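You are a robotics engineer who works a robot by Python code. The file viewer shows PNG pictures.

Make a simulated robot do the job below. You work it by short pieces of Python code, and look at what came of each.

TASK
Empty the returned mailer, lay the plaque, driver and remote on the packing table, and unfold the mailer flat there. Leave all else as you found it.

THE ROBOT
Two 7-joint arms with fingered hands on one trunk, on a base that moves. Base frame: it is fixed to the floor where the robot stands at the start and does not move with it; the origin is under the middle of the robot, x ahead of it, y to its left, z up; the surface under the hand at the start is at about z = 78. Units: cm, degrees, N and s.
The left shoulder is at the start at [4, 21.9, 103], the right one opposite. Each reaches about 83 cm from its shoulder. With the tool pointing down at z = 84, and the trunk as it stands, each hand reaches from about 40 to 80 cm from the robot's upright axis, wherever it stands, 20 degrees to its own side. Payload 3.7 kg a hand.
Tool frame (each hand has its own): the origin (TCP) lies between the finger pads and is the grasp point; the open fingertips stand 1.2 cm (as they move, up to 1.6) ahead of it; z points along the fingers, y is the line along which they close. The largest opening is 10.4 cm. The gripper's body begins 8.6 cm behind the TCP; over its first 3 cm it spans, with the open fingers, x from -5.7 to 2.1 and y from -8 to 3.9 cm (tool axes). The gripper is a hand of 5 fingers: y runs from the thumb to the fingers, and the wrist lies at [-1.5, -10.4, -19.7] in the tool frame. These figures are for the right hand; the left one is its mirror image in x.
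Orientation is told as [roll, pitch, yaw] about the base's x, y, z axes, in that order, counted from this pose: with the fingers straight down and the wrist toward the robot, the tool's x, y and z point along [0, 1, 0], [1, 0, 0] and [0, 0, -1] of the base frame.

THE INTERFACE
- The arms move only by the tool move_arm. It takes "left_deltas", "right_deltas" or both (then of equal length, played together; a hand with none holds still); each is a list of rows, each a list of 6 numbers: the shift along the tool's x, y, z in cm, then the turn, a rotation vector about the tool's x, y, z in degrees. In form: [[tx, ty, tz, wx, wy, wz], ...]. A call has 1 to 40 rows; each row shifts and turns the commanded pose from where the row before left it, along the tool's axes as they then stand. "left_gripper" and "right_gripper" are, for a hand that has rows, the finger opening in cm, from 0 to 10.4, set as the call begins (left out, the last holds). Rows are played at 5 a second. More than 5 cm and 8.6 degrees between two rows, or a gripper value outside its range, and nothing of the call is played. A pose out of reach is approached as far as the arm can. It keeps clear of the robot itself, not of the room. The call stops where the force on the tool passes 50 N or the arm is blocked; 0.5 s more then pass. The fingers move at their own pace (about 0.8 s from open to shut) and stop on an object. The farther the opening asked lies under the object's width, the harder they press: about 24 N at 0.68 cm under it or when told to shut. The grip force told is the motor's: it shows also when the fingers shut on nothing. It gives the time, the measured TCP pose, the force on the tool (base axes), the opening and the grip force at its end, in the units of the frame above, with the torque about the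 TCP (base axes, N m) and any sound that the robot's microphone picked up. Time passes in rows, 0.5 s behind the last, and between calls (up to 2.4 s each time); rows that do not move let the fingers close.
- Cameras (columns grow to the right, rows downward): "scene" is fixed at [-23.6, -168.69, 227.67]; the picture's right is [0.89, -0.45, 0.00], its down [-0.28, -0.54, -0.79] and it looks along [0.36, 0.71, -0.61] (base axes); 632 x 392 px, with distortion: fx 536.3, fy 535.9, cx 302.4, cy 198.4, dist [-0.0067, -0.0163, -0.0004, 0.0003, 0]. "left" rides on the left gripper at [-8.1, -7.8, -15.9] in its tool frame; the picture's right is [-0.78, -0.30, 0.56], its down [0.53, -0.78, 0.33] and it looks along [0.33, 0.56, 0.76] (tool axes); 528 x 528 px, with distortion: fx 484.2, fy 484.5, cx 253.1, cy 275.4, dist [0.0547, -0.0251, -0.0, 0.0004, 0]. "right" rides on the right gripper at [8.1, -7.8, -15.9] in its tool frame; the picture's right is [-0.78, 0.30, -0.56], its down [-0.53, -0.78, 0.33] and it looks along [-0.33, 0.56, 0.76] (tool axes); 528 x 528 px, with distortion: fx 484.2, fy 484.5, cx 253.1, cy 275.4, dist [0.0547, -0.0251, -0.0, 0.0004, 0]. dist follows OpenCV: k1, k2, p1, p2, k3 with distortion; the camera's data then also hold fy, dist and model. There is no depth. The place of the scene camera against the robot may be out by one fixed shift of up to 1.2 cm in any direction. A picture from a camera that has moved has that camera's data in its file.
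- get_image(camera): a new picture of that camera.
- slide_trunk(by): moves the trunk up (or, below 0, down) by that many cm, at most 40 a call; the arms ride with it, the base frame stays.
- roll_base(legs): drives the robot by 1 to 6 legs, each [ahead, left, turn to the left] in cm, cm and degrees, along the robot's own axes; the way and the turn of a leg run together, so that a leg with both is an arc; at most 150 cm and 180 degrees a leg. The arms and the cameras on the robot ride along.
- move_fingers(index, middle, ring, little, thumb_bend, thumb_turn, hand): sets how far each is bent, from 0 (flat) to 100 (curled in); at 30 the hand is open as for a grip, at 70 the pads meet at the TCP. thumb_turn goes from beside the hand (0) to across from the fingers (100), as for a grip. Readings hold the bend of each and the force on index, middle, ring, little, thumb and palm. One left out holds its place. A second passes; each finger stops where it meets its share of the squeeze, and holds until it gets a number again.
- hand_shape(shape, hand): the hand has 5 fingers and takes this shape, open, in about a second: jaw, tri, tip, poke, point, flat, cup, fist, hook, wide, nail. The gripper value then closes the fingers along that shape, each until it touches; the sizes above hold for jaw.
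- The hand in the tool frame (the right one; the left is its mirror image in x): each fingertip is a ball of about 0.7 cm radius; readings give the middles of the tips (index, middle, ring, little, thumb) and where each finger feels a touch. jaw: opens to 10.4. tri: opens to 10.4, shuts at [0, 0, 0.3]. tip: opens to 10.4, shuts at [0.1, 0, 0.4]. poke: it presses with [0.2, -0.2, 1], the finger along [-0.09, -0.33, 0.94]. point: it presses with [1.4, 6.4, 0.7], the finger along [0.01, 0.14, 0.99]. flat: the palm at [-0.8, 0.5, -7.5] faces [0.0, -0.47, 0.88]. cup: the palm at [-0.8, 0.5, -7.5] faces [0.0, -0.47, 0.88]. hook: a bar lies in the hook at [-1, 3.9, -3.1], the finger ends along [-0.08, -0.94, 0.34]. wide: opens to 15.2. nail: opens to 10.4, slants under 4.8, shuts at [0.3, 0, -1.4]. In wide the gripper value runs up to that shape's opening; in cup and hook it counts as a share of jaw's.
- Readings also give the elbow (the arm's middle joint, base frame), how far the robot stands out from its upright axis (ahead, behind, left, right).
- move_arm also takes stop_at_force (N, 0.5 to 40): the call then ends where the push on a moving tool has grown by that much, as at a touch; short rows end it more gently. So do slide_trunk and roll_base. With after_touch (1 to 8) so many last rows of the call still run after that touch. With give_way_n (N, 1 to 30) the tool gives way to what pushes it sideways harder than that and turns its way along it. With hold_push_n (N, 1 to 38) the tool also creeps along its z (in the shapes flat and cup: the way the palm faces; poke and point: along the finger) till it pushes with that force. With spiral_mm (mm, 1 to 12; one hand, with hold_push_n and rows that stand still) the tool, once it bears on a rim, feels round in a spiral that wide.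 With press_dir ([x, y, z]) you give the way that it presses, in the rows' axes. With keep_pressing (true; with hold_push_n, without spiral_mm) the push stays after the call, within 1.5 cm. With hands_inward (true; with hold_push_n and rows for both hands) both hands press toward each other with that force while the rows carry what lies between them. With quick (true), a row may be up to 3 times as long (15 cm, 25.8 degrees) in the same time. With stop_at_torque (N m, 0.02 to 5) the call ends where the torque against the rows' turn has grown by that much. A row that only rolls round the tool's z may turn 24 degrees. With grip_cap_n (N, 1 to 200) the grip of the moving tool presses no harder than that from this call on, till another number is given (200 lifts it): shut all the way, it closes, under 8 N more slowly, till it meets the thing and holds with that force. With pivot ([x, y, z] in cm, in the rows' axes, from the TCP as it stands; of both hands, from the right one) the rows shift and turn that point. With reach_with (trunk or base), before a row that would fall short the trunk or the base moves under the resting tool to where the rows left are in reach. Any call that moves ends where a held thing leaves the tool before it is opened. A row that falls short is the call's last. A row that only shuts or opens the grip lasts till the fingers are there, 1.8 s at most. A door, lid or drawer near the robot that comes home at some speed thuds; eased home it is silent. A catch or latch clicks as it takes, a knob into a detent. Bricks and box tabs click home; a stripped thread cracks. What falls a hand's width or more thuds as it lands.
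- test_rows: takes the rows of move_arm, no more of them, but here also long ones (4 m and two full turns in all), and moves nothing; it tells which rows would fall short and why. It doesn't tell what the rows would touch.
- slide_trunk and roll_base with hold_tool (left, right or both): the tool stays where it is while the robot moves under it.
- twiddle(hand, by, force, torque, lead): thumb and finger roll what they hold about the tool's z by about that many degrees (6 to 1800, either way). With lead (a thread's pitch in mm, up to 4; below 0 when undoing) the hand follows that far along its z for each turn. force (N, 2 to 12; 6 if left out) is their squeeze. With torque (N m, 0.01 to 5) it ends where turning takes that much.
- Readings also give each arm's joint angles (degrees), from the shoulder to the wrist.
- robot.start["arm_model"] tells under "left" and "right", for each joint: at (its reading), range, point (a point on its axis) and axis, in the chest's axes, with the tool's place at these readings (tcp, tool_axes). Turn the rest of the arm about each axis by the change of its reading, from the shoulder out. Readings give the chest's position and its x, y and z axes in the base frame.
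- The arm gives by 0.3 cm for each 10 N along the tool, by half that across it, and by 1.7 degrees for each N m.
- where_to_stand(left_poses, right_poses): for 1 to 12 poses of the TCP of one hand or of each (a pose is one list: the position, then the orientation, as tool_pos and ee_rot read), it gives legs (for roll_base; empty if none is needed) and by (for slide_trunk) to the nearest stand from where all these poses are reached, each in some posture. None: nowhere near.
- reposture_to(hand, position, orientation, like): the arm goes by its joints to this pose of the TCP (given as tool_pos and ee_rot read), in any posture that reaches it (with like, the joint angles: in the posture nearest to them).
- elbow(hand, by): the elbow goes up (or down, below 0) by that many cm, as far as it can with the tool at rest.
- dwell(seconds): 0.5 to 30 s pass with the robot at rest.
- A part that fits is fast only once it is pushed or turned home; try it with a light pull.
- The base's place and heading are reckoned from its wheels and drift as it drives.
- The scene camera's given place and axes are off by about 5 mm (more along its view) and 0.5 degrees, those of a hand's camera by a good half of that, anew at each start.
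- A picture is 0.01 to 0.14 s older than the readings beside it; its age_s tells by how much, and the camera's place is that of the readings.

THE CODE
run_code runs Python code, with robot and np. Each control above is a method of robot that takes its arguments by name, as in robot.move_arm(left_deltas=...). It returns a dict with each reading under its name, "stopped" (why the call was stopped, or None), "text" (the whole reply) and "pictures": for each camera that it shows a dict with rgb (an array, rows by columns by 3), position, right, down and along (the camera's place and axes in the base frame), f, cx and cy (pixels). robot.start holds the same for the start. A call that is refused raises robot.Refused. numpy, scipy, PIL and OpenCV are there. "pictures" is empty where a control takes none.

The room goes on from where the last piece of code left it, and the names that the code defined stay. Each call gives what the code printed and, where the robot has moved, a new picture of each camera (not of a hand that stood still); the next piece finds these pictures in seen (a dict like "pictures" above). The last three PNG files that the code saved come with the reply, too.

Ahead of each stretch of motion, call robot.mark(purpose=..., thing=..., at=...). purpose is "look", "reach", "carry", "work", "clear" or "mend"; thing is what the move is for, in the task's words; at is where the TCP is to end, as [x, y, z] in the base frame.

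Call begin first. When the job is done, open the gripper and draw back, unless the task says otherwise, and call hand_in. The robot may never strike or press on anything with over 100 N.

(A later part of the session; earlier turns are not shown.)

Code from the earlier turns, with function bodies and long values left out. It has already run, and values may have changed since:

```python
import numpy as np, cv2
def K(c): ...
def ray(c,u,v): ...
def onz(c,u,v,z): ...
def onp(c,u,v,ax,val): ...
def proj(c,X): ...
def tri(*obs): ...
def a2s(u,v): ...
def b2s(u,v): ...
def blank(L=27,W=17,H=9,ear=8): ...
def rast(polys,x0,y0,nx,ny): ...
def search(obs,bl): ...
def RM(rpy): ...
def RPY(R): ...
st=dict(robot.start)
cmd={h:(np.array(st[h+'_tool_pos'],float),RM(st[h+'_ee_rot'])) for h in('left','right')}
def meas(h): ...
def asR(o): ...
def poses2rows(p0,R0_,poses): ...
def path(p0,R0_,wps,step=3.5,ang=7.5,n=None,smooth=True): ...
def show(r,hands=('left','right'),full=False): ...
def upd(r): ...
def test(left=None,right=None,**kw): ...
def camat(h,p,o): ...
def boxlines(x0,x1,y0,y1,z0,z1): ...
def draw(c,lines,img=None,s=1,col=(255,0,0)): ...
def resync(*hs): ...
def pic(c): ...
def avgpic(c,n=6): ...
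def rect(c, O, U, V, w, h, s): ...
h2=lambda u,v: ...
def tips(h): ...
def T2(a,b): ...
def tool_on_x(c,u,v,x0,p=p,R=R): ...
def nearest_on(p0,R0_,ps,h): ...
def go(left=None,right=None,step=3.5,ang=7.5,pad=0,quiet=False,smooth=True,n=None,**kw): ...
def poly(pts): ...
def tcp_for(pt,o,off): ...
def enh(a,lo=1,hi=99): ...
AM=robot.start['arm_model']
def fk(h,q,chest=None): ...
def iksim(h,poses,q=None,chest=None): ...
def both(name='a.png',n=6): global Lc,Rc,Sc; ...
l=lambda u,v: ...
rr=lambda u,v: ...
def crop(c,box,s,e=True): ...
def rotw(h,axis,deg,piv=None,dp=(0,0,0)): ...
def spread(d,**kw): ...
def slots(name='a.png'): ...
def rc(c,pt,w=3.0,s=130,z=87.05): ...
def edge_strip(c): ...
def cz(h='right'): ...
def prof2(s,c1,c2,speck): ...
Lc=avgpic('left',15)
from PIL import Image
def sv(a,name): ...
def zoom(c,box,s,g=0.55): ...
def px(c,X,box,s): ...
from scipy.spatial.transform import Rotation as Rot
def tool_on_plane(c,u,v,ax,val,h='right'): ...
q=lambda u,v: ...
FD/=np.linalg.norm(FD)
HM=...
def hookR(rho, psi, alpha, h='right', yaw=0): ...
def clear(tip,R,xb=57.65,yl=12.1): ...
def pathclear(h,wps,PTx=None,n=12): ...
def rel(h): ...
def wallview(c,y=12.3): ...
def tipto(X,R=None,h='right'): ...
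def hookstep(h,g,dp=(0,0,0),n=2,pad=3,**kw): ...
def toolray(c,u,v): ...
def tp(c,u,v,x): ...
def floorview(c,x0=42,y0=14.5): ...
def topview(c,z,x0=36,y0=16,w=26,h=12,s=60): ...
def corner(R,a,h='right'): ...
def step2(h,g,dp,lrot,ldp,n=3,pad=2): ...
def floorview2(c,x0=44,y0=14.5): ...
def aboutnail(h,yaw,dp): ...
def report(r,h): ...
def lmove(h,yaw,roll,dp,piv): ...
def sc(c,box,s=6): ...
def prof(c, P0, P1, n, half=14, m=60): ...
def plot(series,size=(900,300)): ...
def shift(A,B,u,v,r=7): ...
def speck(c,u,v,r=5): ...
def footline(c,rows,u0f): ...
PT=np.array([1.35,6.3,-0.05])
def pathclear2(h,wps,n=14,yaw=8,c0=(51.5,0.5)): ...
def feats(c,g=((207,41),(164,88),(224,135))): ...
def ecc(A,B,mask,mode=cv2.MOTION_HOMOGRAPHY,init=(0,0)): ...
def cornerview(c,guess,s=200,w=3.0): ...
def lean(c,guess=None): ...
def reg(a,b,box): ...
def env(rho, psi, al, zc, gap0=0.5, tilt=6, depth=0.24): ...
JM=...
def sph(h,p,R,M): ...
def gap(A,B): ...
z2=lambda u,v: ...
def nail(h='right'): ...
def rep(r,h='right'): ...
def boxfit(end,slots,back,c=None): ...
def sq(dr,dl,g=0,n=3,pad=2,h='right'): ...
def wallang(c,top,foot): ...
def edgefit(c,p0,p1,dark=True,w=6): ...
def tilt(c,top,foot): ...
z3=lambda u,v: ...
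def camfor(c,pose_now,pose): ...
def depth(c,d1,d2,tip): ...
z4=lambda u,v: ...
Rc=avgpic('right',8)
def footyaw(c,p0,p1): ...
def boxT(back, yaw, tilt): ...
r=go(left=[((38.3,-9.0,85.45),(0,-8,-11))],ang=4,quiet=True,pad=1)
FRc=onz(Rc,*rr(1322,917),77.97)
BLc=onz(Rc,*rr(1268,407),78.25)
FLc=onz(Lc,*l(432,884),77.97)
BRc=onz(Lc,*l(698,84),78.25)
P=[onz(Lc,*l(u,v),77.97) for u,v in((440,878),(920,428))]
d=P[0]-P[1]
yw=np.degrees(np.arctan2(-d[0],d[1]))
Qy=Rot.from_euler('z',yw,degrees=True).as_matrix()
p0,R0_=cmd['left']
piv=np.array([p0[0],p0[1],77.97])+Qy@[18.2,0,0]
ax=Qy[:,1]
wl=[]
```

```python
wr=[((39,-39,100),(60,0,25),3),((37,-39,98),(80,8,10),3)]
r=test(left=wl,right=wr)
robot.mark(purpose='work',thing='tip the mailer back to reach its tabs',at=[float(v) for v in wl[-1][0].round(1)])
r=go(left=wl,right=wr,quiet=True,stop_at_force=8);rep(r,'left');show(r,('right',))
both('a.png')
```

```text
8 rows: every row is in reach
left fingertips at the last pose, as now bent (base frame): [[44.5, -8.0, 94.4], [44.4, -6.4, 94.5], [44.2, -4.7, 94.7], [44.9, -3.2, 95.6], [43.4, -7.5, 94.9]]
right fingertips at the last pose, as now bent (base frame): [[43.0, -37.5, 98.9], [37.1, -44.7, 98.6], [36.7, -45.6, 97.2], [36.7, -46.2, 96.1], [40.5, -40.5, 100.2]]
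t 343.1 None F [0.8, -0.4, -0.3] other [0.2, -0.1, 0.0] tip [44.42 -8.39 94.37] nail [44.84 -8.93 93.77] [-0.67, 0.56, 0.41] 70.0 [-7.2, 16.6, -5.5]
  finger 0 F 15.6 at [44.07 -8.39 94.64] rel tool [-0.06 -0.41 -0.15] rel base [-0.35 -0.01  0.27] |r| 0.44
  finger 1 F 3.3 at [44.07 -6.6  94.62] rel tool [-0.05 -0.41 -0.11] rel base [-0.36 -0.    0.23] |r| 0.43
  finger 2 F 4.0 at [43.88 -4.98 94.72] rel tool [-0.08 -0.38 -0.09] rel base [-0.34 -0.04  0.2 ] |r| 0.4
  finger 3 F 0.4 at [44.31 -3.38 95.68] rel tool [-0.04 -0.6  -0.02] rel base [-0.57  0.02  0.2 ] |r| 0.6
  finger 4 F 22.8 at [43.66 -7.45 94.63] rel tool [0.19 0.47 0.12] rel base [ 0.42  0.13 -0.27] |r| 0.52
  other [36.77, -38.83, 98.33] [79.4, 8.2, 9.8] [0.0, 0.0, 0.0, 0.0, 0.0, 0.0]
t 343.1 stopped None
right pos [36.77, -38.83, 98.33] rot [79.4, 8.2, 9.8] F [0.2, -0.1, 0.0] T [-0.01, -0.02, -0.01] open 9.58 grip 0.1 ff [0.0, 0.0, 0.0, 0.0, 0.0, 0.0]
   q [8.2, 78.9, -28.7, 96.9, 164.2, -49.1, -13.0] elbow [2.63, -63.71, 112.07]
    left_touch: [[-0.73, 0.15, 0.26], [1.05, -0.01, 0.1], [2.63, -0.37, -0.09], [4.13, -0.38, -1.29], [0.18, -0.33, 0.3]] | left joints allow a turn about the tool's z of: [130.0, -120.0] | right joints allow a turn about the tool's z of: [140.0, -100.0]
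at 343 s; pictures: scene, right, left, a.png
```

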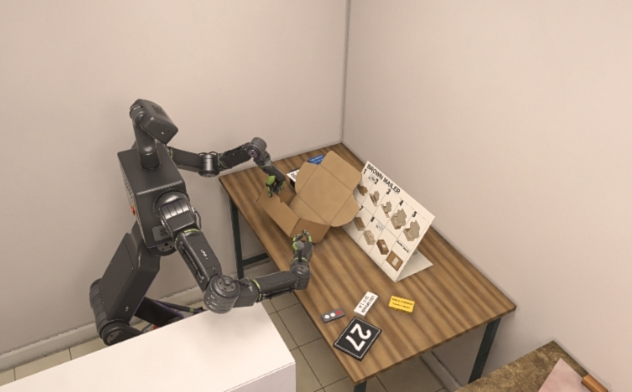

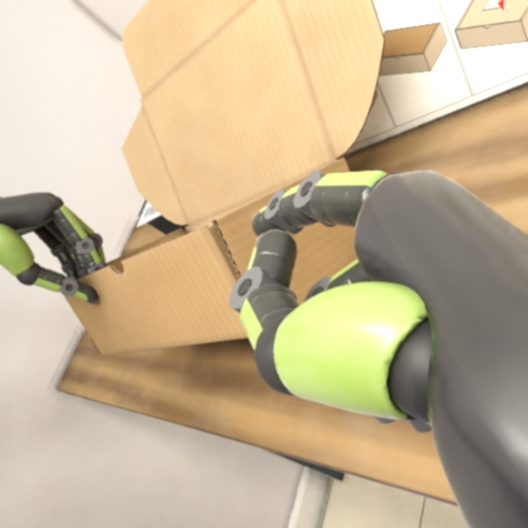

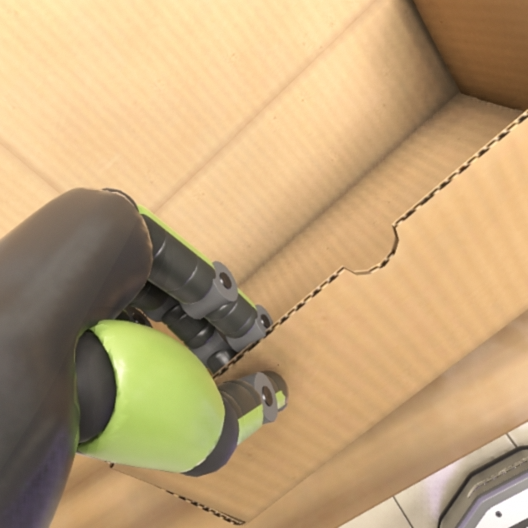

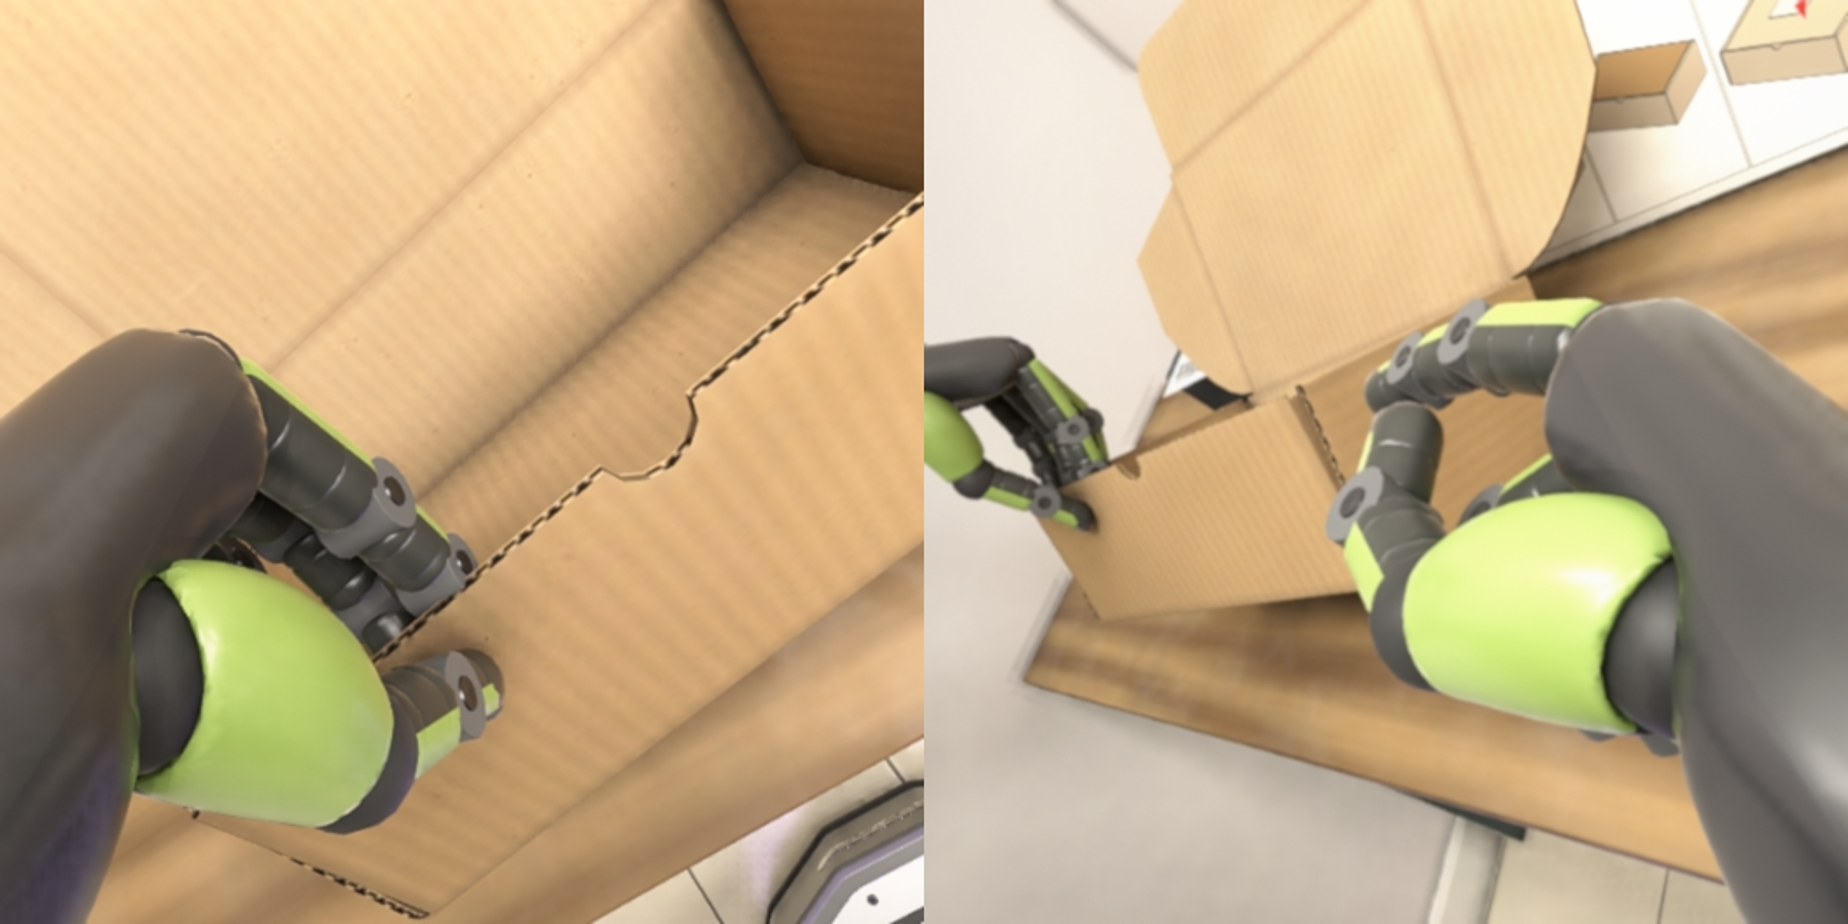

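```python
from scipy.optimize import least_squares
def fitbox(obs_,x0):
    def f(x):
        T,Q=boxT(x[:2],x[2],x[3]);out=[]
        for c,uv,X in obs_:
            X=np.array(X,float)
            if X[0]<0.01 and X[2]>1: X=X+[-X[2]*np.tan(np.radians(x[4])),0,0]
            out+=list(proj(c,T(X))[0]-np.array(uv))
        return np.array(out)
    s=least_squares(f,x0);print(s.x.round(2),s.fun.round(1));return s.x
ob=[(Lc,l(428,917),(0,13.5,0)),(Rc,rr(1102,619),(0,13.5,0)),(Lc,l(602,468),(0,1.2,8.9)),(Lc,l(692,393),(0,-1.2,8.9)),(Rc,rr(1117,462),(0,1.2,8.9)),(Rc,rr(1138,455),(0,-1.2,8.9)),(Lc,l(804,163),(17.5,-12.9,0.25)),(Rc,rr(1290,397),(0,-13.1,8.9)),(Rc,rr(1528,279),(17.8,-13.5,9))]
xb=fitbox(ob,[54,-13,4,36,5])
T,Q=boxT(xb[:2],xb[2],xb[3]);tab=T((4,-12.85,0));print('tab',tab.round(1),'FR corner',T((0,-13.6,0)).round(1))
for al,ps in((0,20),(15,20),(25,15)):
    Rk=Q@hookR(125,ps,al);tipk=tab-Rk@np.array([0.45,0.6,0.55]);A=sph('right',*tipto(tipk,Rk),HM)
    hb=sorted((round(float((Q.T@(v[0]-tab))[2]+v[1]),1),k) for k,v in A.items())[::-1][:3]
    print(al,ps,RPY(Rk),'ext',(Q.T@Rk@np.array([0.45,0.6,0.55])).round(2),'wrist',A['wrist'][0].round(0),'cam',(Q.T@(A['cam'][0]-tab)).round(0),hb,sorted((round(float(v[0][2]-v[1]),1),k,round(float(v[0][0]+v[1]),1)) for k,v in A.items() if v[0][0]+v[1]>34.5)[:2])
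```

```text
[ 54.3  -12.81   5.87  37.19   3.04] [ 0.   0.4 -3.5  5.1 -2.6 -1.2 -1.1 -3.  -1.   4.2 -0.1  3.1  1.9 -8.9 -3.5  3.3 -2.9  1.2]
tab [ 44.8 -26.7  86.3] FR corner [ 41.7 -27.8  88.7]
0 20 [120.83  16.1    1.12] ext [0.33 0.18 0.85] wrist [ 25. -43.  78.] cam [-14. -16.  -9.] [(-0.1, 'tip'), (-1.2, 'dip'), (-2.0, 'tT')] [(76.3, 'lM', 38.6), (77.9, 'rM', 39.6)]
15 20 [111.33  23.1  -11.9 ] ext [0.49 0.09 0.79] wrist [ 22. -40.  83.] cam [-18. -13.  -7.] [(-0.0, 'tip'), (-1.1, 'dip'), (-1.5, 'tT')] [(78.1, 'lM', 36.7), (79.6, 'rM', 37.7)]
25 15 [105.29  31.27 -20.09] ext [0.62 0.01 0.7 ] wrist [ 20. -38.  88.] cam [-20. -11.  -4.] [(0.0, 'tip'), (-0.8, 'tT'), (-0.8, 'tI')] [(80.0, 'lM', 35.2), (81.2, 'lP', 37.1)]
at 343 s; pictures: none, as the robot has not moved
```

```python
print(AM['right']['range'])
def cab(pts):
    # clearance of upper arm, elbow and forearm axis from the cabinet box
    P=np.vstack([np.linspace(pts[1],pts[3],8),np.linspace(pts[3],pts[5],8)])
    d=np.maximum(P-[17.2,-53.7,95],0);return float(np.linalg.norm(d,axis=1).min())
Rk=Q@hookR(125,20,6);tipk=tab-Rk@np.array([0.45,0.6,0.55]);prek=tipto(tipk+Q@[-1.0,-1.0,-3.5],Rk)
rng=np.random.default_rng(0);rg=np.array(AM['right']['range']);sols=[]
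q0=np.array(st['right_joint angles'])
for i in range(150):
    q=rng.uniform(rg[:,0],rg[:,1])
    for k in range(4): q,el,e=iksim('right',[prek],q)[0]
    if e<2e-3: sols.append((q,el))
for q,el in sorted(sols,key=lambda s:s[1][2])[::max(1,len(sols)//18)]:
    c_=[cab(fk('right',q0+(q-q0)*s)[2]) for s in np.linspace(0,1,12)]
    print(q.round(0),el.round(0),'end',round(c_[-1],1),'path',round(min(c_),1),'margin',np.minimum(q-rg[:,0],rg[:,1]-q).min().round(0))
o=iksim('right',path(*cmd['right'],[prek],n=12));print([(x[1].round(0).tolist(),round(cab(fk('right',x[0])[2]),1)) for x in o[2::3]],o[-1][0].round(0))
```

```text
[[-66.0, 170.0], [-23.0, 147.0], [-147.0, 147.0], [2.0, 144.0], [-164.0, 164.0], [-115.0, 115.0], [-172.0, 172.0]]
[-12.  -5.  25.  89. 104. -71.  14.] [ -5. -31.  87.] end 11.2 path 0.1 margin 18.0
[-11.  -7.  26.  89. 103. -72.  14.] [ -4. -30.  87.] end 11.2 path 0.3 margin 16.0
[-11.  -8.  28.  89. 101. -74.  15.] [ -4. -30.  87.] end 11.2 path 0.5 margin 15.0
[ -10.   -8.   29.   89.  -79.   74. -165.] [ -4. -29.  87.] end 11.2 path 0.6 margin 7.0
[-10.  -8.  29.  89. 101. -74.  15.] [ -4. -29.  87.] end 11.2 path 0.6 margin 15.0
[ -14.   -1.   20.   89.  -70.   66. -168.] [ -6. -33.  87.] end 11.2 path 0.0 margin 4.0
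[-15.   3.  16.  89. 114. -62.  11.] [ -6. -35.  87.] end 11.1 path 0.0 margin 26.0
[ -15.    5.   13.   89.  -62.   60. -171.] [ -6. -36.  88.] end 11.2 path 0.0 margin 1.0
[  -5.  -16.   40.   89.  -89.   84. -164.] [ -1. -26.  88.] end 11.2 path 0.9 margin 7.0
[-17.  12.   5.  89. 128. -53.   4.] [ -7. -40.  88.] end 11.1 path 0.0 margin 35.0
[  1. -22.  51.  89.  83. -93.  15.] [  2. -23.  89.] end 11.2 path 0.3 margin 1.0
[ -7.  43. -36.  89.  13.  41. 139.] [ -1. -54.  94.] end 0.0 path 0.0 margin 33.0
[   4.   50.  -55.   89. -145.  -46.  -56.] [  2. -57.  97.] end 0.0 path 0.0 margin 19.0
[ 12.  53. -68.  89.  45.  49. 118.] [  5. -57.  99.] end 0.4 path 0.0 margin 54.0
[ 15.  54. -73.  89.  49.  51. 116.] [  6. -58.  99.] end 0.2 path 0.0 margin 55.0
[ 19.  54. -78.  89.  52.  53. 114.] [  7. -58. 100.] end 0.1 path 0.0 margin 55.0
[  26.   55.  -88.   89. -122.  -57.  -69.] [  9. -58. 101.] end 0.0 path 0.0 margin 42.0
[  36.   54. -103.   89.   66.   62.  107.] [ 11. -58. 102.] end 0.2 path 0.0 margin 44.0
[  39.   54. -108.   89.   68.   64.  106.] [ 12. -58. 102.] end 0.5 path 0.0 margin 39.0
[  43.   53. -114.   89. -109.  -67.  -75.] [ 14. -57. 103.] end 1.0 path 0.0 margin 33.0
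[  48.   51. -121.   89.   75.   70.  104.] [ 15. -57. 104.] end 1.5 path 0.3 margin 26.0
[  54.   48. -131.   89. -100.  -75.  -77.] [ 17. -56. 104.] end 2.6 path 0.2 margin 16.0
[  59.   45. -139.   89.   85.   80.  102.] [ 19. -55. 105.] end 4.0 path 0.6 margin 8.0
[([1.0, -62.0, 105.0], 4.4), ([-1.0, -59.0, 100.0], 0.0), ([-3.0, -55.0, 95.0], 0.0), ([-5.0, -49.0, 91.0], 4.6)] [-14.  31. -17.  89. 164. -41. -19.]
at 343 s; pictures: none, as the robot has not moved
```

```python
def selfmo(h,q,pose,dz,n=40):
    q=np.array(q,float);out=[]
    for i in range(n):
        t,Rt,pts,axs=fk(h,q);J=np.vstack([np.cross(axs,t-pts).T/30,axs.T]);nv=np.linalg.svd(J)[2][-1]
        d=fk(h,q+nv)[2][3][2]-pts[3][2];q=iksim(h,[pose],q+nv*5*np.sign(d*dz))[0][0];out.append(q.copy())
        if abs(d)<0.03: break
    return out
for V in [((33,-20,93),(90,8,-5)),((33,-18,90),(100,10,-10)),((34,-22,97),(85,8,-10)),((32,-16,86),(110,12,-10)),((34,-22,100),(80,10,-20))]:
    Vp=(np.array(V[0],float),asR(V[1]));o=iksim('right',path(*cmd['right'],[Vp],n=8))
    c1=min(cab(fk('right',x[0])[2]) for x in o);qs=selfmo('right',o[-1][0],Vp,-1);c2=min(cab(fk('right',q)[2]) for q in qs)
    o3=iksim('right',path(*Vp,[prek],n=8),qs[-1]);c3=min(cab(fk('right',x[0])[2]) for x in o3)
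    print(V,'wrist',fk('right',qs[-1])[2][5].round(0),'elbow',o[-1][1].round(0),'->',fk('right',qs[-1])[2][3].round(0),qs[-1].round(0),round(c1,1),round(c2,1),round(c3,1),o3[-1][0].round(0))
```

```text
((33, -20, 93), (90, 8, -5)) wrist [ 21. -39.  93.] elbow [ -1. -58.  98.] -> [ -1. -58.  98.] [ -8.  52. -31. 121. 153.  -6. -20.] 2.3 2.3 0.0 [-14.  31. -17.  89. 163. -41. -19.]
((33, -18, 90), (100, 10, -10)) wrist [ 19. -35.  87.] elbow [ -6. -50.  92.] -> [ -6. -50.  92.] [-17.  33. -24. 114. 153. -13. -28.] 0.0 3.8 4.0 [-14.  31. -17.  89. 163. -41. -19.]
((34, -22, 97), (85, 8, -10)) wrist [ 20. -40.  99.] elbow [  1. -61. 103.] -> [  0. -61. 102.] [ -6.  62. -29. 131. 174.   6. -34.] 6.6 6.2 0.1 [-14.  31. -17.  89. 164. -41. -19.]
((32, -16, 86), (110, 12, -10)) wrist [ 17. -32.  80.] elbow [ -8. -44.  90.] -> [ -8. -43.  89.] [-20.  19. -22. 101. 156. -27. -36.] 0.2 10.7 4.6 [-14.  31. -17.  89. 164. -41. -19.]
((34, -22, 100), (80, 10, -20)) wrist [ 18. -37. 104.] elbow [  3. -62. 107.] -> [  3. -62. 106.] [  8.  69. -43. 142. 164.  30. -17.] 9.6 10.5 0.8 [-16.  23.  -7.  89. 147. -45.  -8.]
at 343 s; pictures: none, as the robot has not moved
```

```python
cp=np.array(st['chest position'])+[-5,8,0];cR=np.array(st['chest axes']).T
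o=iksim('left',[meas('left')],chest=(cp,cR));print('left',o[0][0].round(0),o[0][1].round(0),o[0][2])
o=iksim('right',path(cmd['right'][0]+[-5,8,0],cmd['right'][1],[prek],n=9),chest=(cp,cR));print([(x[1].round(0).tolist(),round(cab(fk('right',x[0],(cp,cR))[2]),1)) for x in o],o[-1][0].round(0))
```

```text
left [ 60.   1. -48.  78.  35. -99.  49.] [ 23.  18. 104.] 1.53063887918864e-05
[([-2.0, -55.0, 109.0], 6.5), ([-3.0, -54.0, 106.0], 4.2), ([-3.0, -53.0, 104.0], 2.9), ([-4.0, -52.0, 101.0], 3.3), ([-4.0, -50.0, 99.0], 4.0), ([-5.0, -49.0, 97.0], 5.2), ([-5.0, -47.0, 95.0], 6.7), ([-5.0, -45.0, 94.0], 8.6), ([-5.0, -43.0, 92.0], 10.6)] [ -5.  35. -14.  75. 163. -51. -11.]
at 343 s; pictures: none, as the robot has not moved
```

```python
print(prek[0].round(1),RPY(prek[1]))
for sh in((-5,8),(-5,10),(-8,10),(-9,8)):
    cp=np.array(st['chest position'])+[*sh,0]
    oL=iksim('left',[meas('left')],chest=(cp,cR))[0]
    for via in(None,((32,-20,90),(100,10,-5)),((32,-16,91),(100,10,0))):
        w=([via] if via else [])+[prek]
        o=iksim('right',path(cmd['right'][0]+[*sh,0],cmd['right'][1],w,n=14),chest=(cp,cR))
        print(sh,via,'L elbow',oL[0][3].round(0),oL[1].round(0),'clear',round(min(cab(fk('right',x[0],(cp,cR))[2]) for x in o),1),o[-1][1].round(0))
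```

```text
[ 34.9 -27.1  84.6] [117.29  19.14  -3.87]
(-5, 8) None L elbow 78.0 [ 23.  18. 104.] clear 2.9 [ -5. -43.  92.]
(-5, 8) ((32, -20, 90), (100, 10, -5)) L elbow 78.0 [ 23.  18. 104.] clear 5.2 [ -5. -43.  92.]
(-5, 8) ((32, -16, 91), (100, 10, 0)) L elbow 78.0 [ 23.  18. 104.] clear 5.2 [ -5. -43.  92.]
(-5, 10) None L elbow 75.0 [ 24.  18. 105.] clear 4.4 [ -5. -42.  93.]
(-5, 10) ((32, -20, 90), (100, 10, -5)) L elbow 75.0 [ 24.  18. 105.] clear 6.8 [ -5. -42.  93.]
(-5, 10) ((32, -16, 91), (100, 10, 0)) L elbow 75.0 [ 24.  18. 105.] clear 6.8 [ -5. -42.  93.]
(-8, 10) None L elbow 65.0 [ 21.  17. 106.] clear 4.4 [ -5. -41.  93.]
(-8, 10) ((32, -20, 90), (100, 10, -5)) L elbow 65.0 [ 21.  17. 106.] clear 6.8 [ -5. -41.  93.]
(-8, 10) ((32, -16, 91), (100, 10, 0)) L elbow 65.0 [ 21.  17. 106.] clear 6.9 [ -5. -41.  93.]
(-9, 8) None L elbow 65.0 [ 20.  16. 106.] clear 2.9 [ -5. -43.  92.]
(-9, 8) ((32, -20, 90), (100, 10, -5)) L elbow 65.0 [ 20.  16. 106.] clear 5.3 [ -5. -43.  92.]
(-9, 8) ((32, -16, 91), (100, 10, 0)) L elbow 65.0 [ 20.  16. 106.] clear 5.6 [ -5. -43.  92.]
at 343 s; pictures: none, as the robot has not moved
```

```python
robot.mark(purpose='reach',thing="tab under the mailer's right wall",at=[float(v) for v in prek[0].round(1)])
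r=robot.roll_base(legs=[[-4,10,0]],hold_tool='left');upd(r);print(r['stopped'],r['robot x, y, heading'],r['left_tool_pos'],r['left_force'],r['right_tool_pos'],r['stands out'],r['right_elbow'])
resync('right');print(cmd['left'][0])
w=[((33,-19,96),(90,10,0)),((33,-20,89),(105,12,-3)),prek]
o=iksim('right',path(*cmd['right'],w,n=14));print([(x[1].round(0).tolist(),round(cab(fk('right',x[0])[2]),1)) for x in o])
B=sph('left',*meas('left'),JM);print(min(gap(sph('right',p_,R_,HM),B)[0] for p_,R_ in path(*cmd['right'],w,n=20)))
def boxclear(h,wps,n=20):
    worst=(99,)
    for p_,R_ in path(*cmd[h],wps,n=n):
        for k,(c,r_) in sph(h,p_,R_,HM).items():
            X=Q.T@(c-T((0,0,0)));d=np.linalg.norm(np.maximum(np.abs(X-[8.6,0,4.5])-[9.2,13.6,4.5],0))-r_
            worst=min(worst,(round(float(d),1),k))
    return worst
print(boxclear('right',w));both('a.png')
```

```text
None [-8.05, -1.03, -0.1] [44.01, -7.64, 94.83] [0.4, 0.1, -0.3] [32.56, -28.87, 98.3] [58.9, 32.8, 27.9, 59.4] [-1.28, -54.17, 111.73]
[44.15 -7.56 94.72]
[([-2.0, -54.0, 110.0], 9.4), ([-2.0, -54.0, 109.0], 9.3), ([-2.0, -53.0, 108.0], 9.6), ([-2.0, -53.0, 107.0], 9.7), ([-3.0, -52.0, 105.0], 9.2), ([-3.0, -51.0, 103.0], 8.0), ([-4.0, -49.0, 100.0], 6.9), ([-5.0, -48.0, 98.0], 6.8), ([-6.0, -46.0, 96.0], 8.0), ([-6.0, -45.0, 95.0], 9.1), ([-6.0, -44.0, 94.0], 9.9), ([-6.0, -43.0, 94.0], 10.6), ([-6.0, -42.0, 93.0], 11.3), ([-5.0, -42.0, 93.0], 10.8)]
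(10.8, 'tip', 'tI')
(0.3, 'tip')
at 346 s; pictures: scene, right, a.png
```

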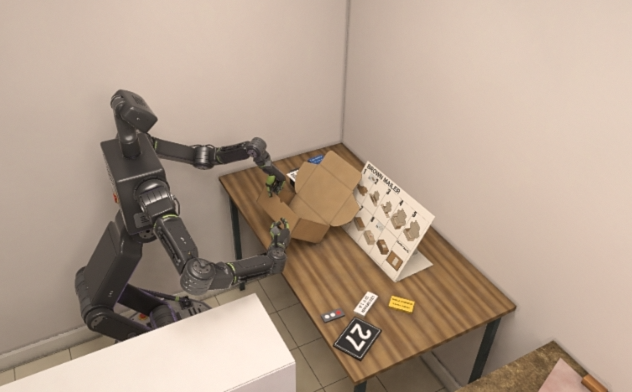

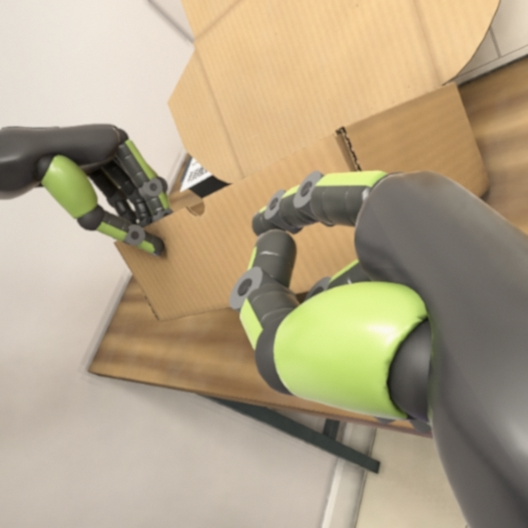

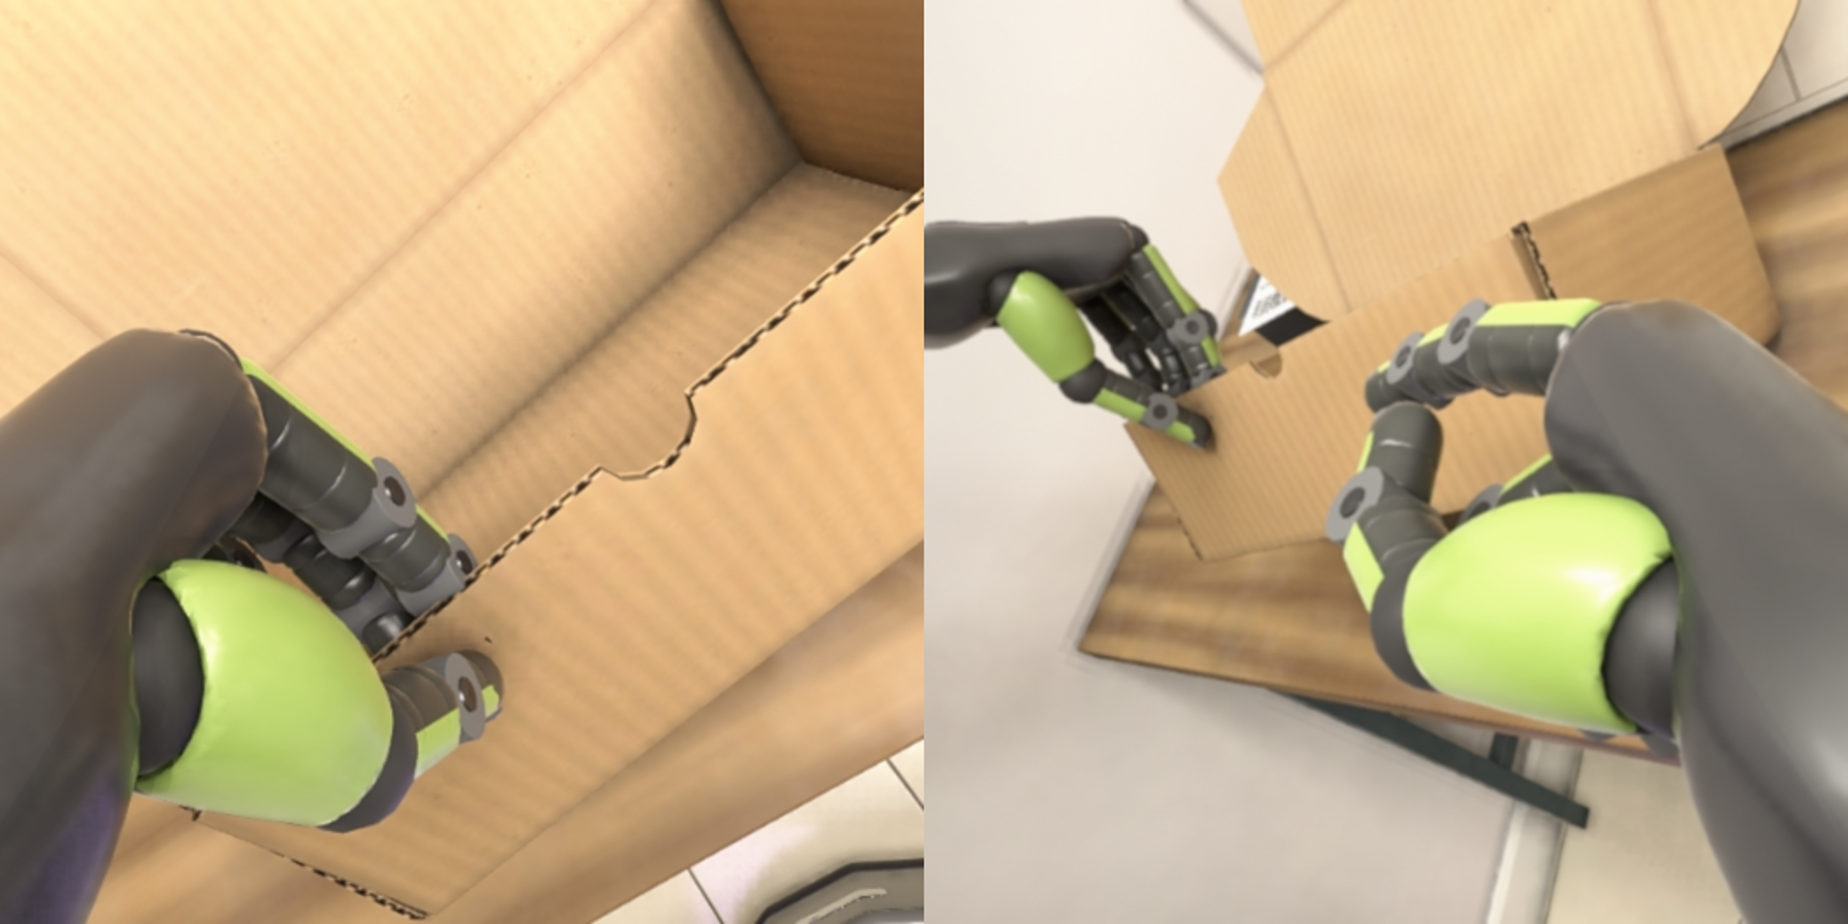

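```python
w=[((31,-17,97),(88,10,0)),((30.5,-17,90),(102,12,-3))]
print(boxclear('right',w))
r=go(right=w,quiet=True);show(r,('right',));print(round(cab(fk('right',r['right_joint angles'])[2]),1),[l_ for l_ in r['text'].split('\n') if 'lean' in l_])
w=[tipto(tipk+Q@[-2.5,-1.0,-4.0],Rk)]
o=iksim('right',path(*cmd['right'],w,n=6));print([(x[1].round(0).tolist(),round(cab(fk('right',x[0])[2]),1)) for x in o],boxclear('right',w))
```

```text
(2.6, 'tip')
t 347.7 stopped None
right pos [30.5, -17.12, 90.06] rot [102.2, 12.1, -2.9] F [-0.3, 1.0, 0.5] T [-0.01, -0.02, -0.01] open 9.58 grip 0.0 ff [0.0, 0.0, 0.1, 0.0, 0.0, 0.0]
   q [-16.8, 38.2, -9.5, 104.3, 143.1, -34.5, -5.7] elbow [-9.6, -42.4, 94.03]
    left_touch: [[-0.66, 0.25, 0.35], [0.95, -0.09, 0.08], [2.74, -0.34, -0.14], [4.11, -0.38, -1.39], [0.19, -0.28, 0.25]] | right joints allow a turn about the tool's z of: [180.0, -110.0]
11.4 []
[([-9.0, -42.0, 93.0], 11.9), ([-9.0, -41.0, 93.0], 12.4), ([-9.0, -41.0, 93.0], 12.7), ([-8.0, -41.0, 92.0], 13.0), ([-8.0, -40.0, 92.0], 11.9), ([-7.0, -40.0, 92.0], 10.7)] (2.1, 'tip')
at 348 s; pictures: scene, right
```

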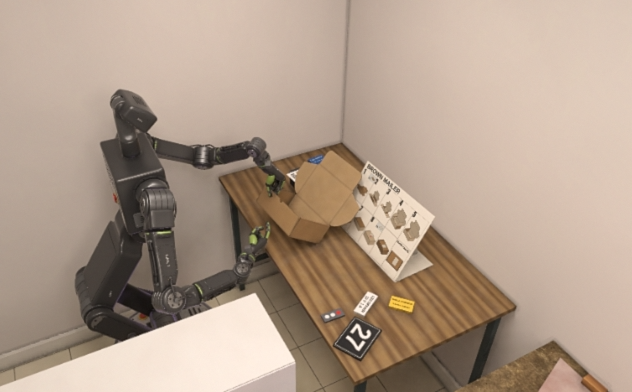

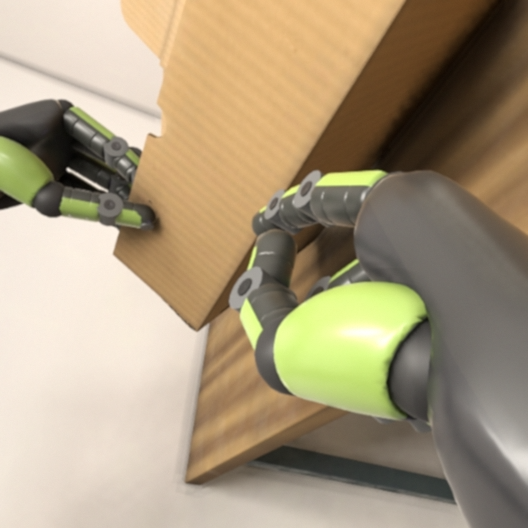

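```python
r=go(right=w,quiet=True,step=2.5,stop_at_force=5);show(r,('right',));print(round(cab(fk('right',r['right_joint angles'])[2]),1),[l_ for l_ in r['text'].split('\n') if 'lean' in l_])
Rc=avgpic('right',20);print(proj(Rc,[T((2,-12.85,0)),T((5.6,-12.85,0)),T((11.7,-12.85,0)),T((15.3,-12.85,0))]).round(0))
sv(zoom(Rc,(150,40,400,290),4,0.5),'a.png')
```

```text
t 352.7 stopped None
right pos [33.5, -27.26, 85.27] rot [117.0, 19.0, -4.1] F [0.1, -0.8, 0.5] T [-0.01, -0.01, -0.02] open 9.58 grip 0.2 ff [0.0, 0.0, 0.0, 0.0, 0.0, 0.0]
   q [-10.6, 26.1, 5.2, 78.0, 141.5, -58.5, 3.1] elbow [-7.52, -36.99, 90.12]
    left_touch: [[-0.8, 0.24, 0.27], [0.97, -0.15, 0.07], [2.66, -0.44, -0.15], -, [0.08, -0.36, 0.35]] | right joints allow a turn about the tool's z of: [120.0, -70.0]
10.8 []
[[196. 197.]
 [236. 168.]
 [292. 128.]
 [319. 108.]]
at 353 s; pictures: scene, right, a.png
```

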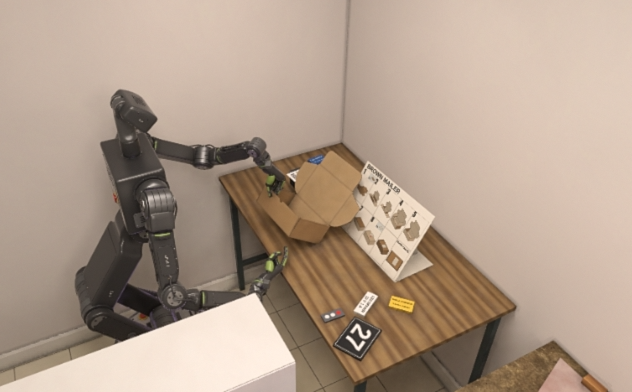

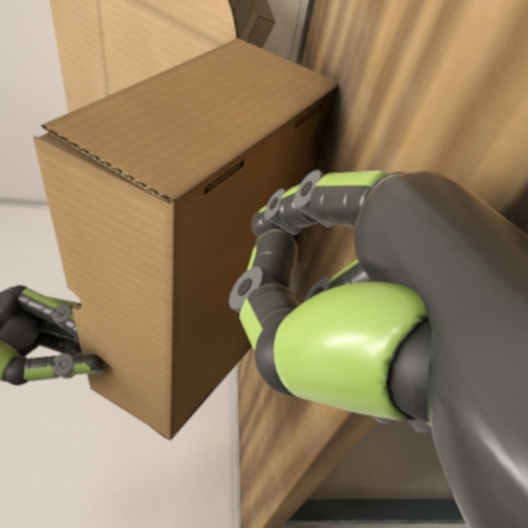

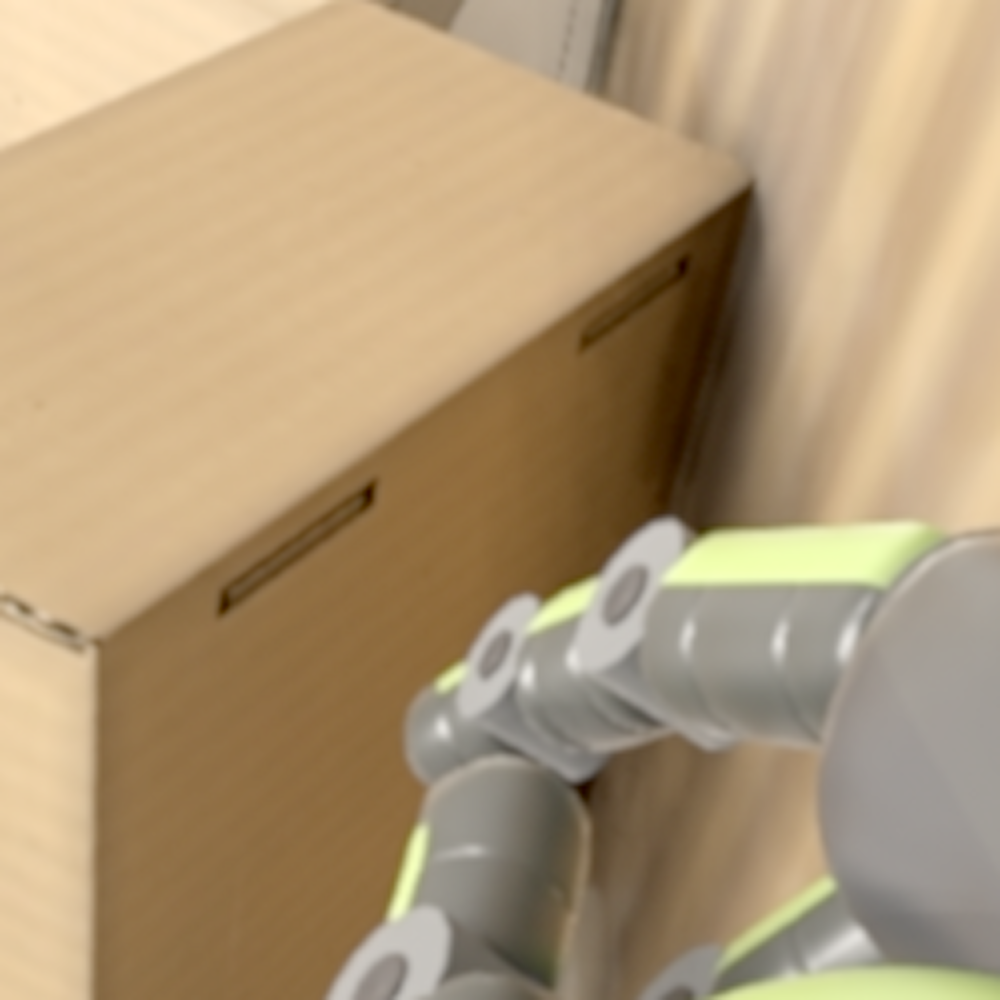

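```python
print(xb, tab, tipk, Rk)
print(cmd)
both('a.png')
```

```text
[ 54.3  -12.81   5.87  37.19   3.04] [ 44.76 -26.71  86.25] [ 43.96 -26.94  85.83] [[ 0.26  0.94  0.21]
 [-0.48 -0.06  0.88]
 [ 0.84 -0.33  0.43]]
{'left': (array([44.15, -7.56, 94.72]), array([[ 0.06,  0.95, -0.3 ],
       [ 0.99, -0.09, -0.09],
       [-0.12, -0.29, -0.95]])), 'right': (array([ 33.4 , -27.29,  85.11]), array([[ 0.26,  0.94,  0.21],
       [-0.48, -0.06,  0.88],
       [ 0.84, -0.33,  0.43]]))}
at 353 s; pictures: a.png
```

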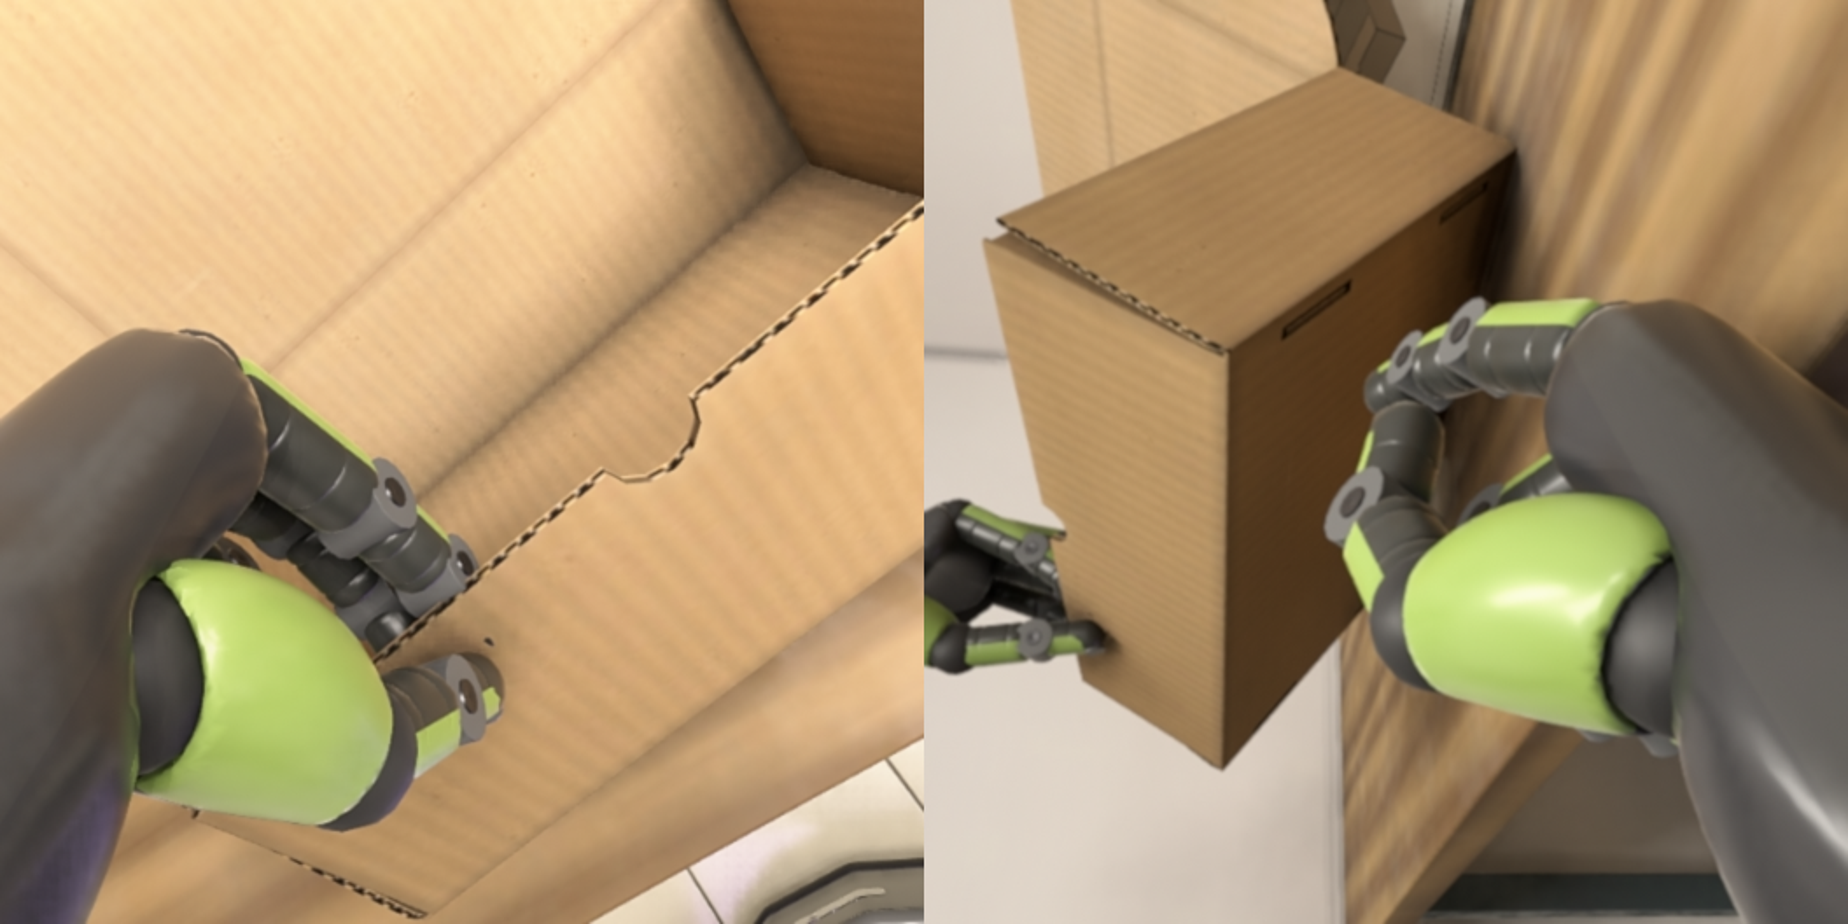

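```python
z=zoom(Rc,(160,130,300,250),8,0.5)
Image.fromarray(z).save('b.png')
print('tips',tips('right').round(2),'nail',nail('right'),'PT',PT,'FD',FD)
print(proj(Rc,tips('right')[0]),proj(Rc,nail('right')))
T,Q=boxT(xb[:2],xb[2],xb[3])
for X in ([0,-13.58,0],[0,13.58,0],[17.7,-13.58,0],[0,-13.58,9.08],[17.7,-13.58,9.08]):
    print(X,T(X).round(2),proj(Rc,T(X)).round(1))
print(st['right_fingertips'],st['right_bend'],st['right_force'],st['left_force'])
```

```text
tips [[ 39.83 -28.32  84.43]
 [ 31.39 -31.86  82.28]
 [ 30.52 -31.57  80.81]
 [ 30.15 -31.28  79.58]
 [ 36.31 -30.68  84.65]] nail [ 40.64 -28.14  84.81] PT [ 1.35  6.3  -0.05] FD [0.01 0.14 0.99]
[[261.99 230.7 ]] [[252.43 220.14]]
[0, -13.58, 0] [ 41.66 -27.76  88.67] [[170.3 204.3]]
[0, 13.58, 0] [38.89 -0.74 88.67] [[166.9 447.3]]
[17.7, -13.58, 0] [ 55.69 -26.32  77.97] [[337.6  86.6]]
[0, -13.58, 9.08] [ 47.12 -27.2   95.9 ] [[ 36.9 127.7]]
[17.7, -13.58, 9.08] [ 61.15 -25.76  85.2 ] [[232.4  42. ]]
[[1.42, 6.32, 0.04], [-0.88, -0.71, -5.77], [-2.48, -1.07, -6.33], [-3.75, -1.04, -6.68], [1.82, 3.08, -2.68]] [29.0, 100.0, 100.0, 100.0, 98.0, 87.0] [0.1, -0.8, 0.5] [-0.7, -0.2, -0.8]
at 353 s; pictures: b.png
```

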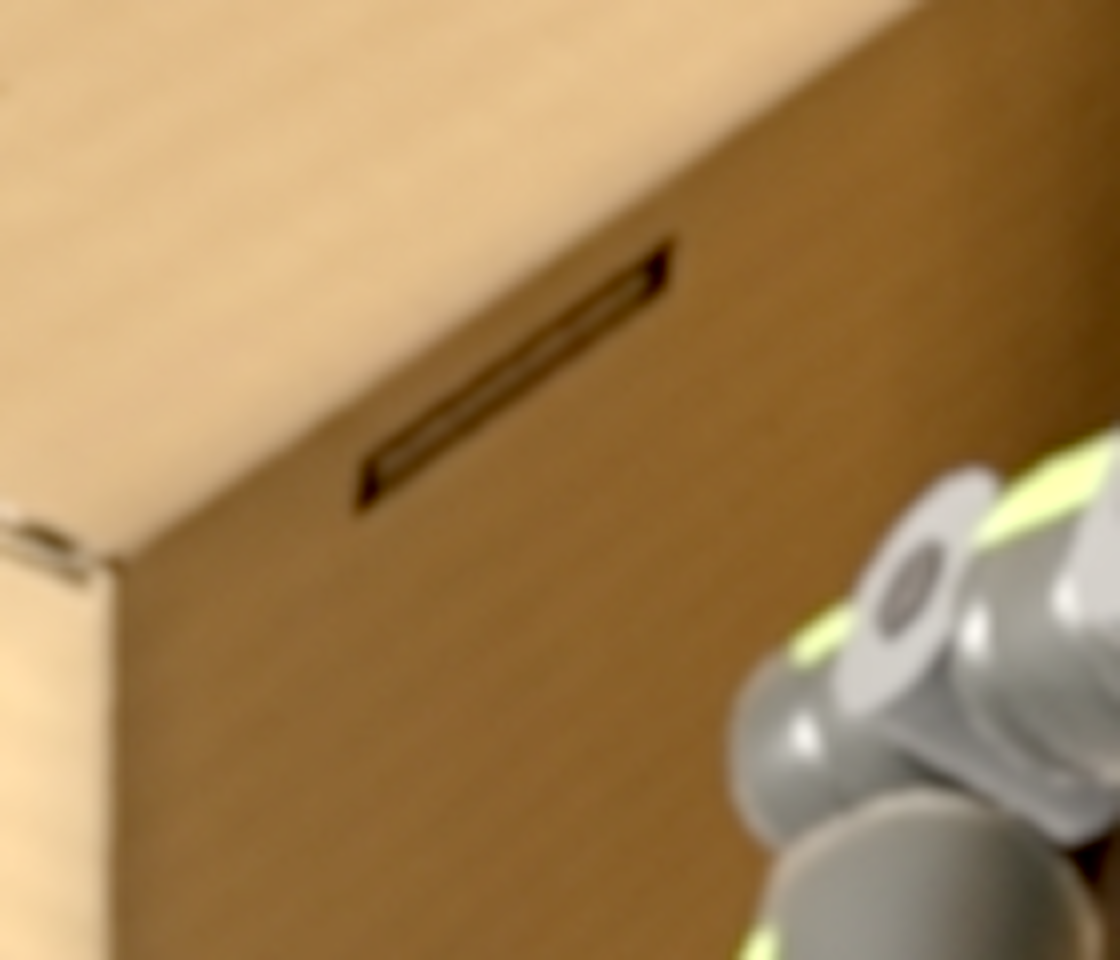

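```python
ob=[((175.0,200.6),[0,-13.58,0]),((170.3,438.9),[0,13.58,0]),((338.3,85.7),[17.7,-13.58,0]),((41.7,125),[0,-13.58,9.08]),((237.1,37.7),[17.7,-13.58,9.08])]
def f(x):
    R=Rot.from_rotvec(x[3:6]).as_matrix()@Q
    out=[]
    for uv,X in ob:
        X=np.array(X,float)*[x[6],1,x[7]]
        out+=list(proj(Rc,x[:3]+R@X)[0]-(np.array(uv)-0.5))
    return np.array(out+[(x[6]-1)*30,(x[7]-1)*30])
s=least_squares(f,list(T([0,0,0]))+[0,0,0,1,1]);print(s.x.round(3),s.fun.round(1))
O2=s.x[:3];Q2=Rot.from_rotvec(s.x[3:6]).as_matrix()@Q
print(Rot.from_matrix(Q2).as_euler('xyz',degrees=True))
def onbox(c,u,v,ax,val,O=None,Qq=None):
    O=O2 if O is None else O;Qq=Q2 if Qq is None else Qq
    o,d=ray(c,u,v);o=Qq.T@(o-O);d=Qq.T@d
    return o+d*(val-o[ax])/d[ax]
for p in ((362,465),(357,515),(672,235),(668,290),(385,470),(650,268)):
    print(p,onbox(Rc,160+p[0]/8-0.5,130+p[1]/8-0.5,2,0).round(2))
print('nail in box',(Q2.T@(nail('right')-O2)).round(2),'tip',(Q2.T@(tips('right')[0]-O2)).round(2))
# the tip ball as seen
o,d=ray(Rc,160+835/8-0.5,130+755/8-0.5);tp=tips('right')[0];seen_tip=o+d*((tp-o)@d);print('ball seen',seen_tip.round(2),'kin',tp.round(2),(Q2.T@(seen_tip-tp)).round(2),np.linalg.norm(tp-o))
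print('cam in box',(Q2.T@(np.array(Rc['position'])-O2)).round(2))
```

```text
[ 40.97 -13.97  88.53  -0.     0.    -0.01   1.     1.01] [-0.7  0.6 -0.7  0.1  1.5 -1.5  1.2 -0.3 -1.7  1.1  0.1  0.2]
[ 0.01 37.42  5.15]
(362, 465) [  2.48 -12.99   0.  ]
(357, 515) [  2.47 -12.59   0.  ]
(672, 235) [  6.04 -13.05   0.  ]
(668, 290) [  6.09 -12.56   0.  ]
(385, 470) [  2.75 -12.81   0.  ]
(650, 268) [  5.8  -12.89   0.  ]
nail in box [  0.99 -14.08  -3.93] tip [  0.57 -14.19  -4.73]
ball seen [ 40.06 -28.55  84.36] kin [ 39.83 -28.32  84.43] [ 0.2  -0.24  0.07] 22.219451520653397
cam in box [-14.35 -28.95 -12.05]
at 353 s; pictures: none, as the robot has not moved
```

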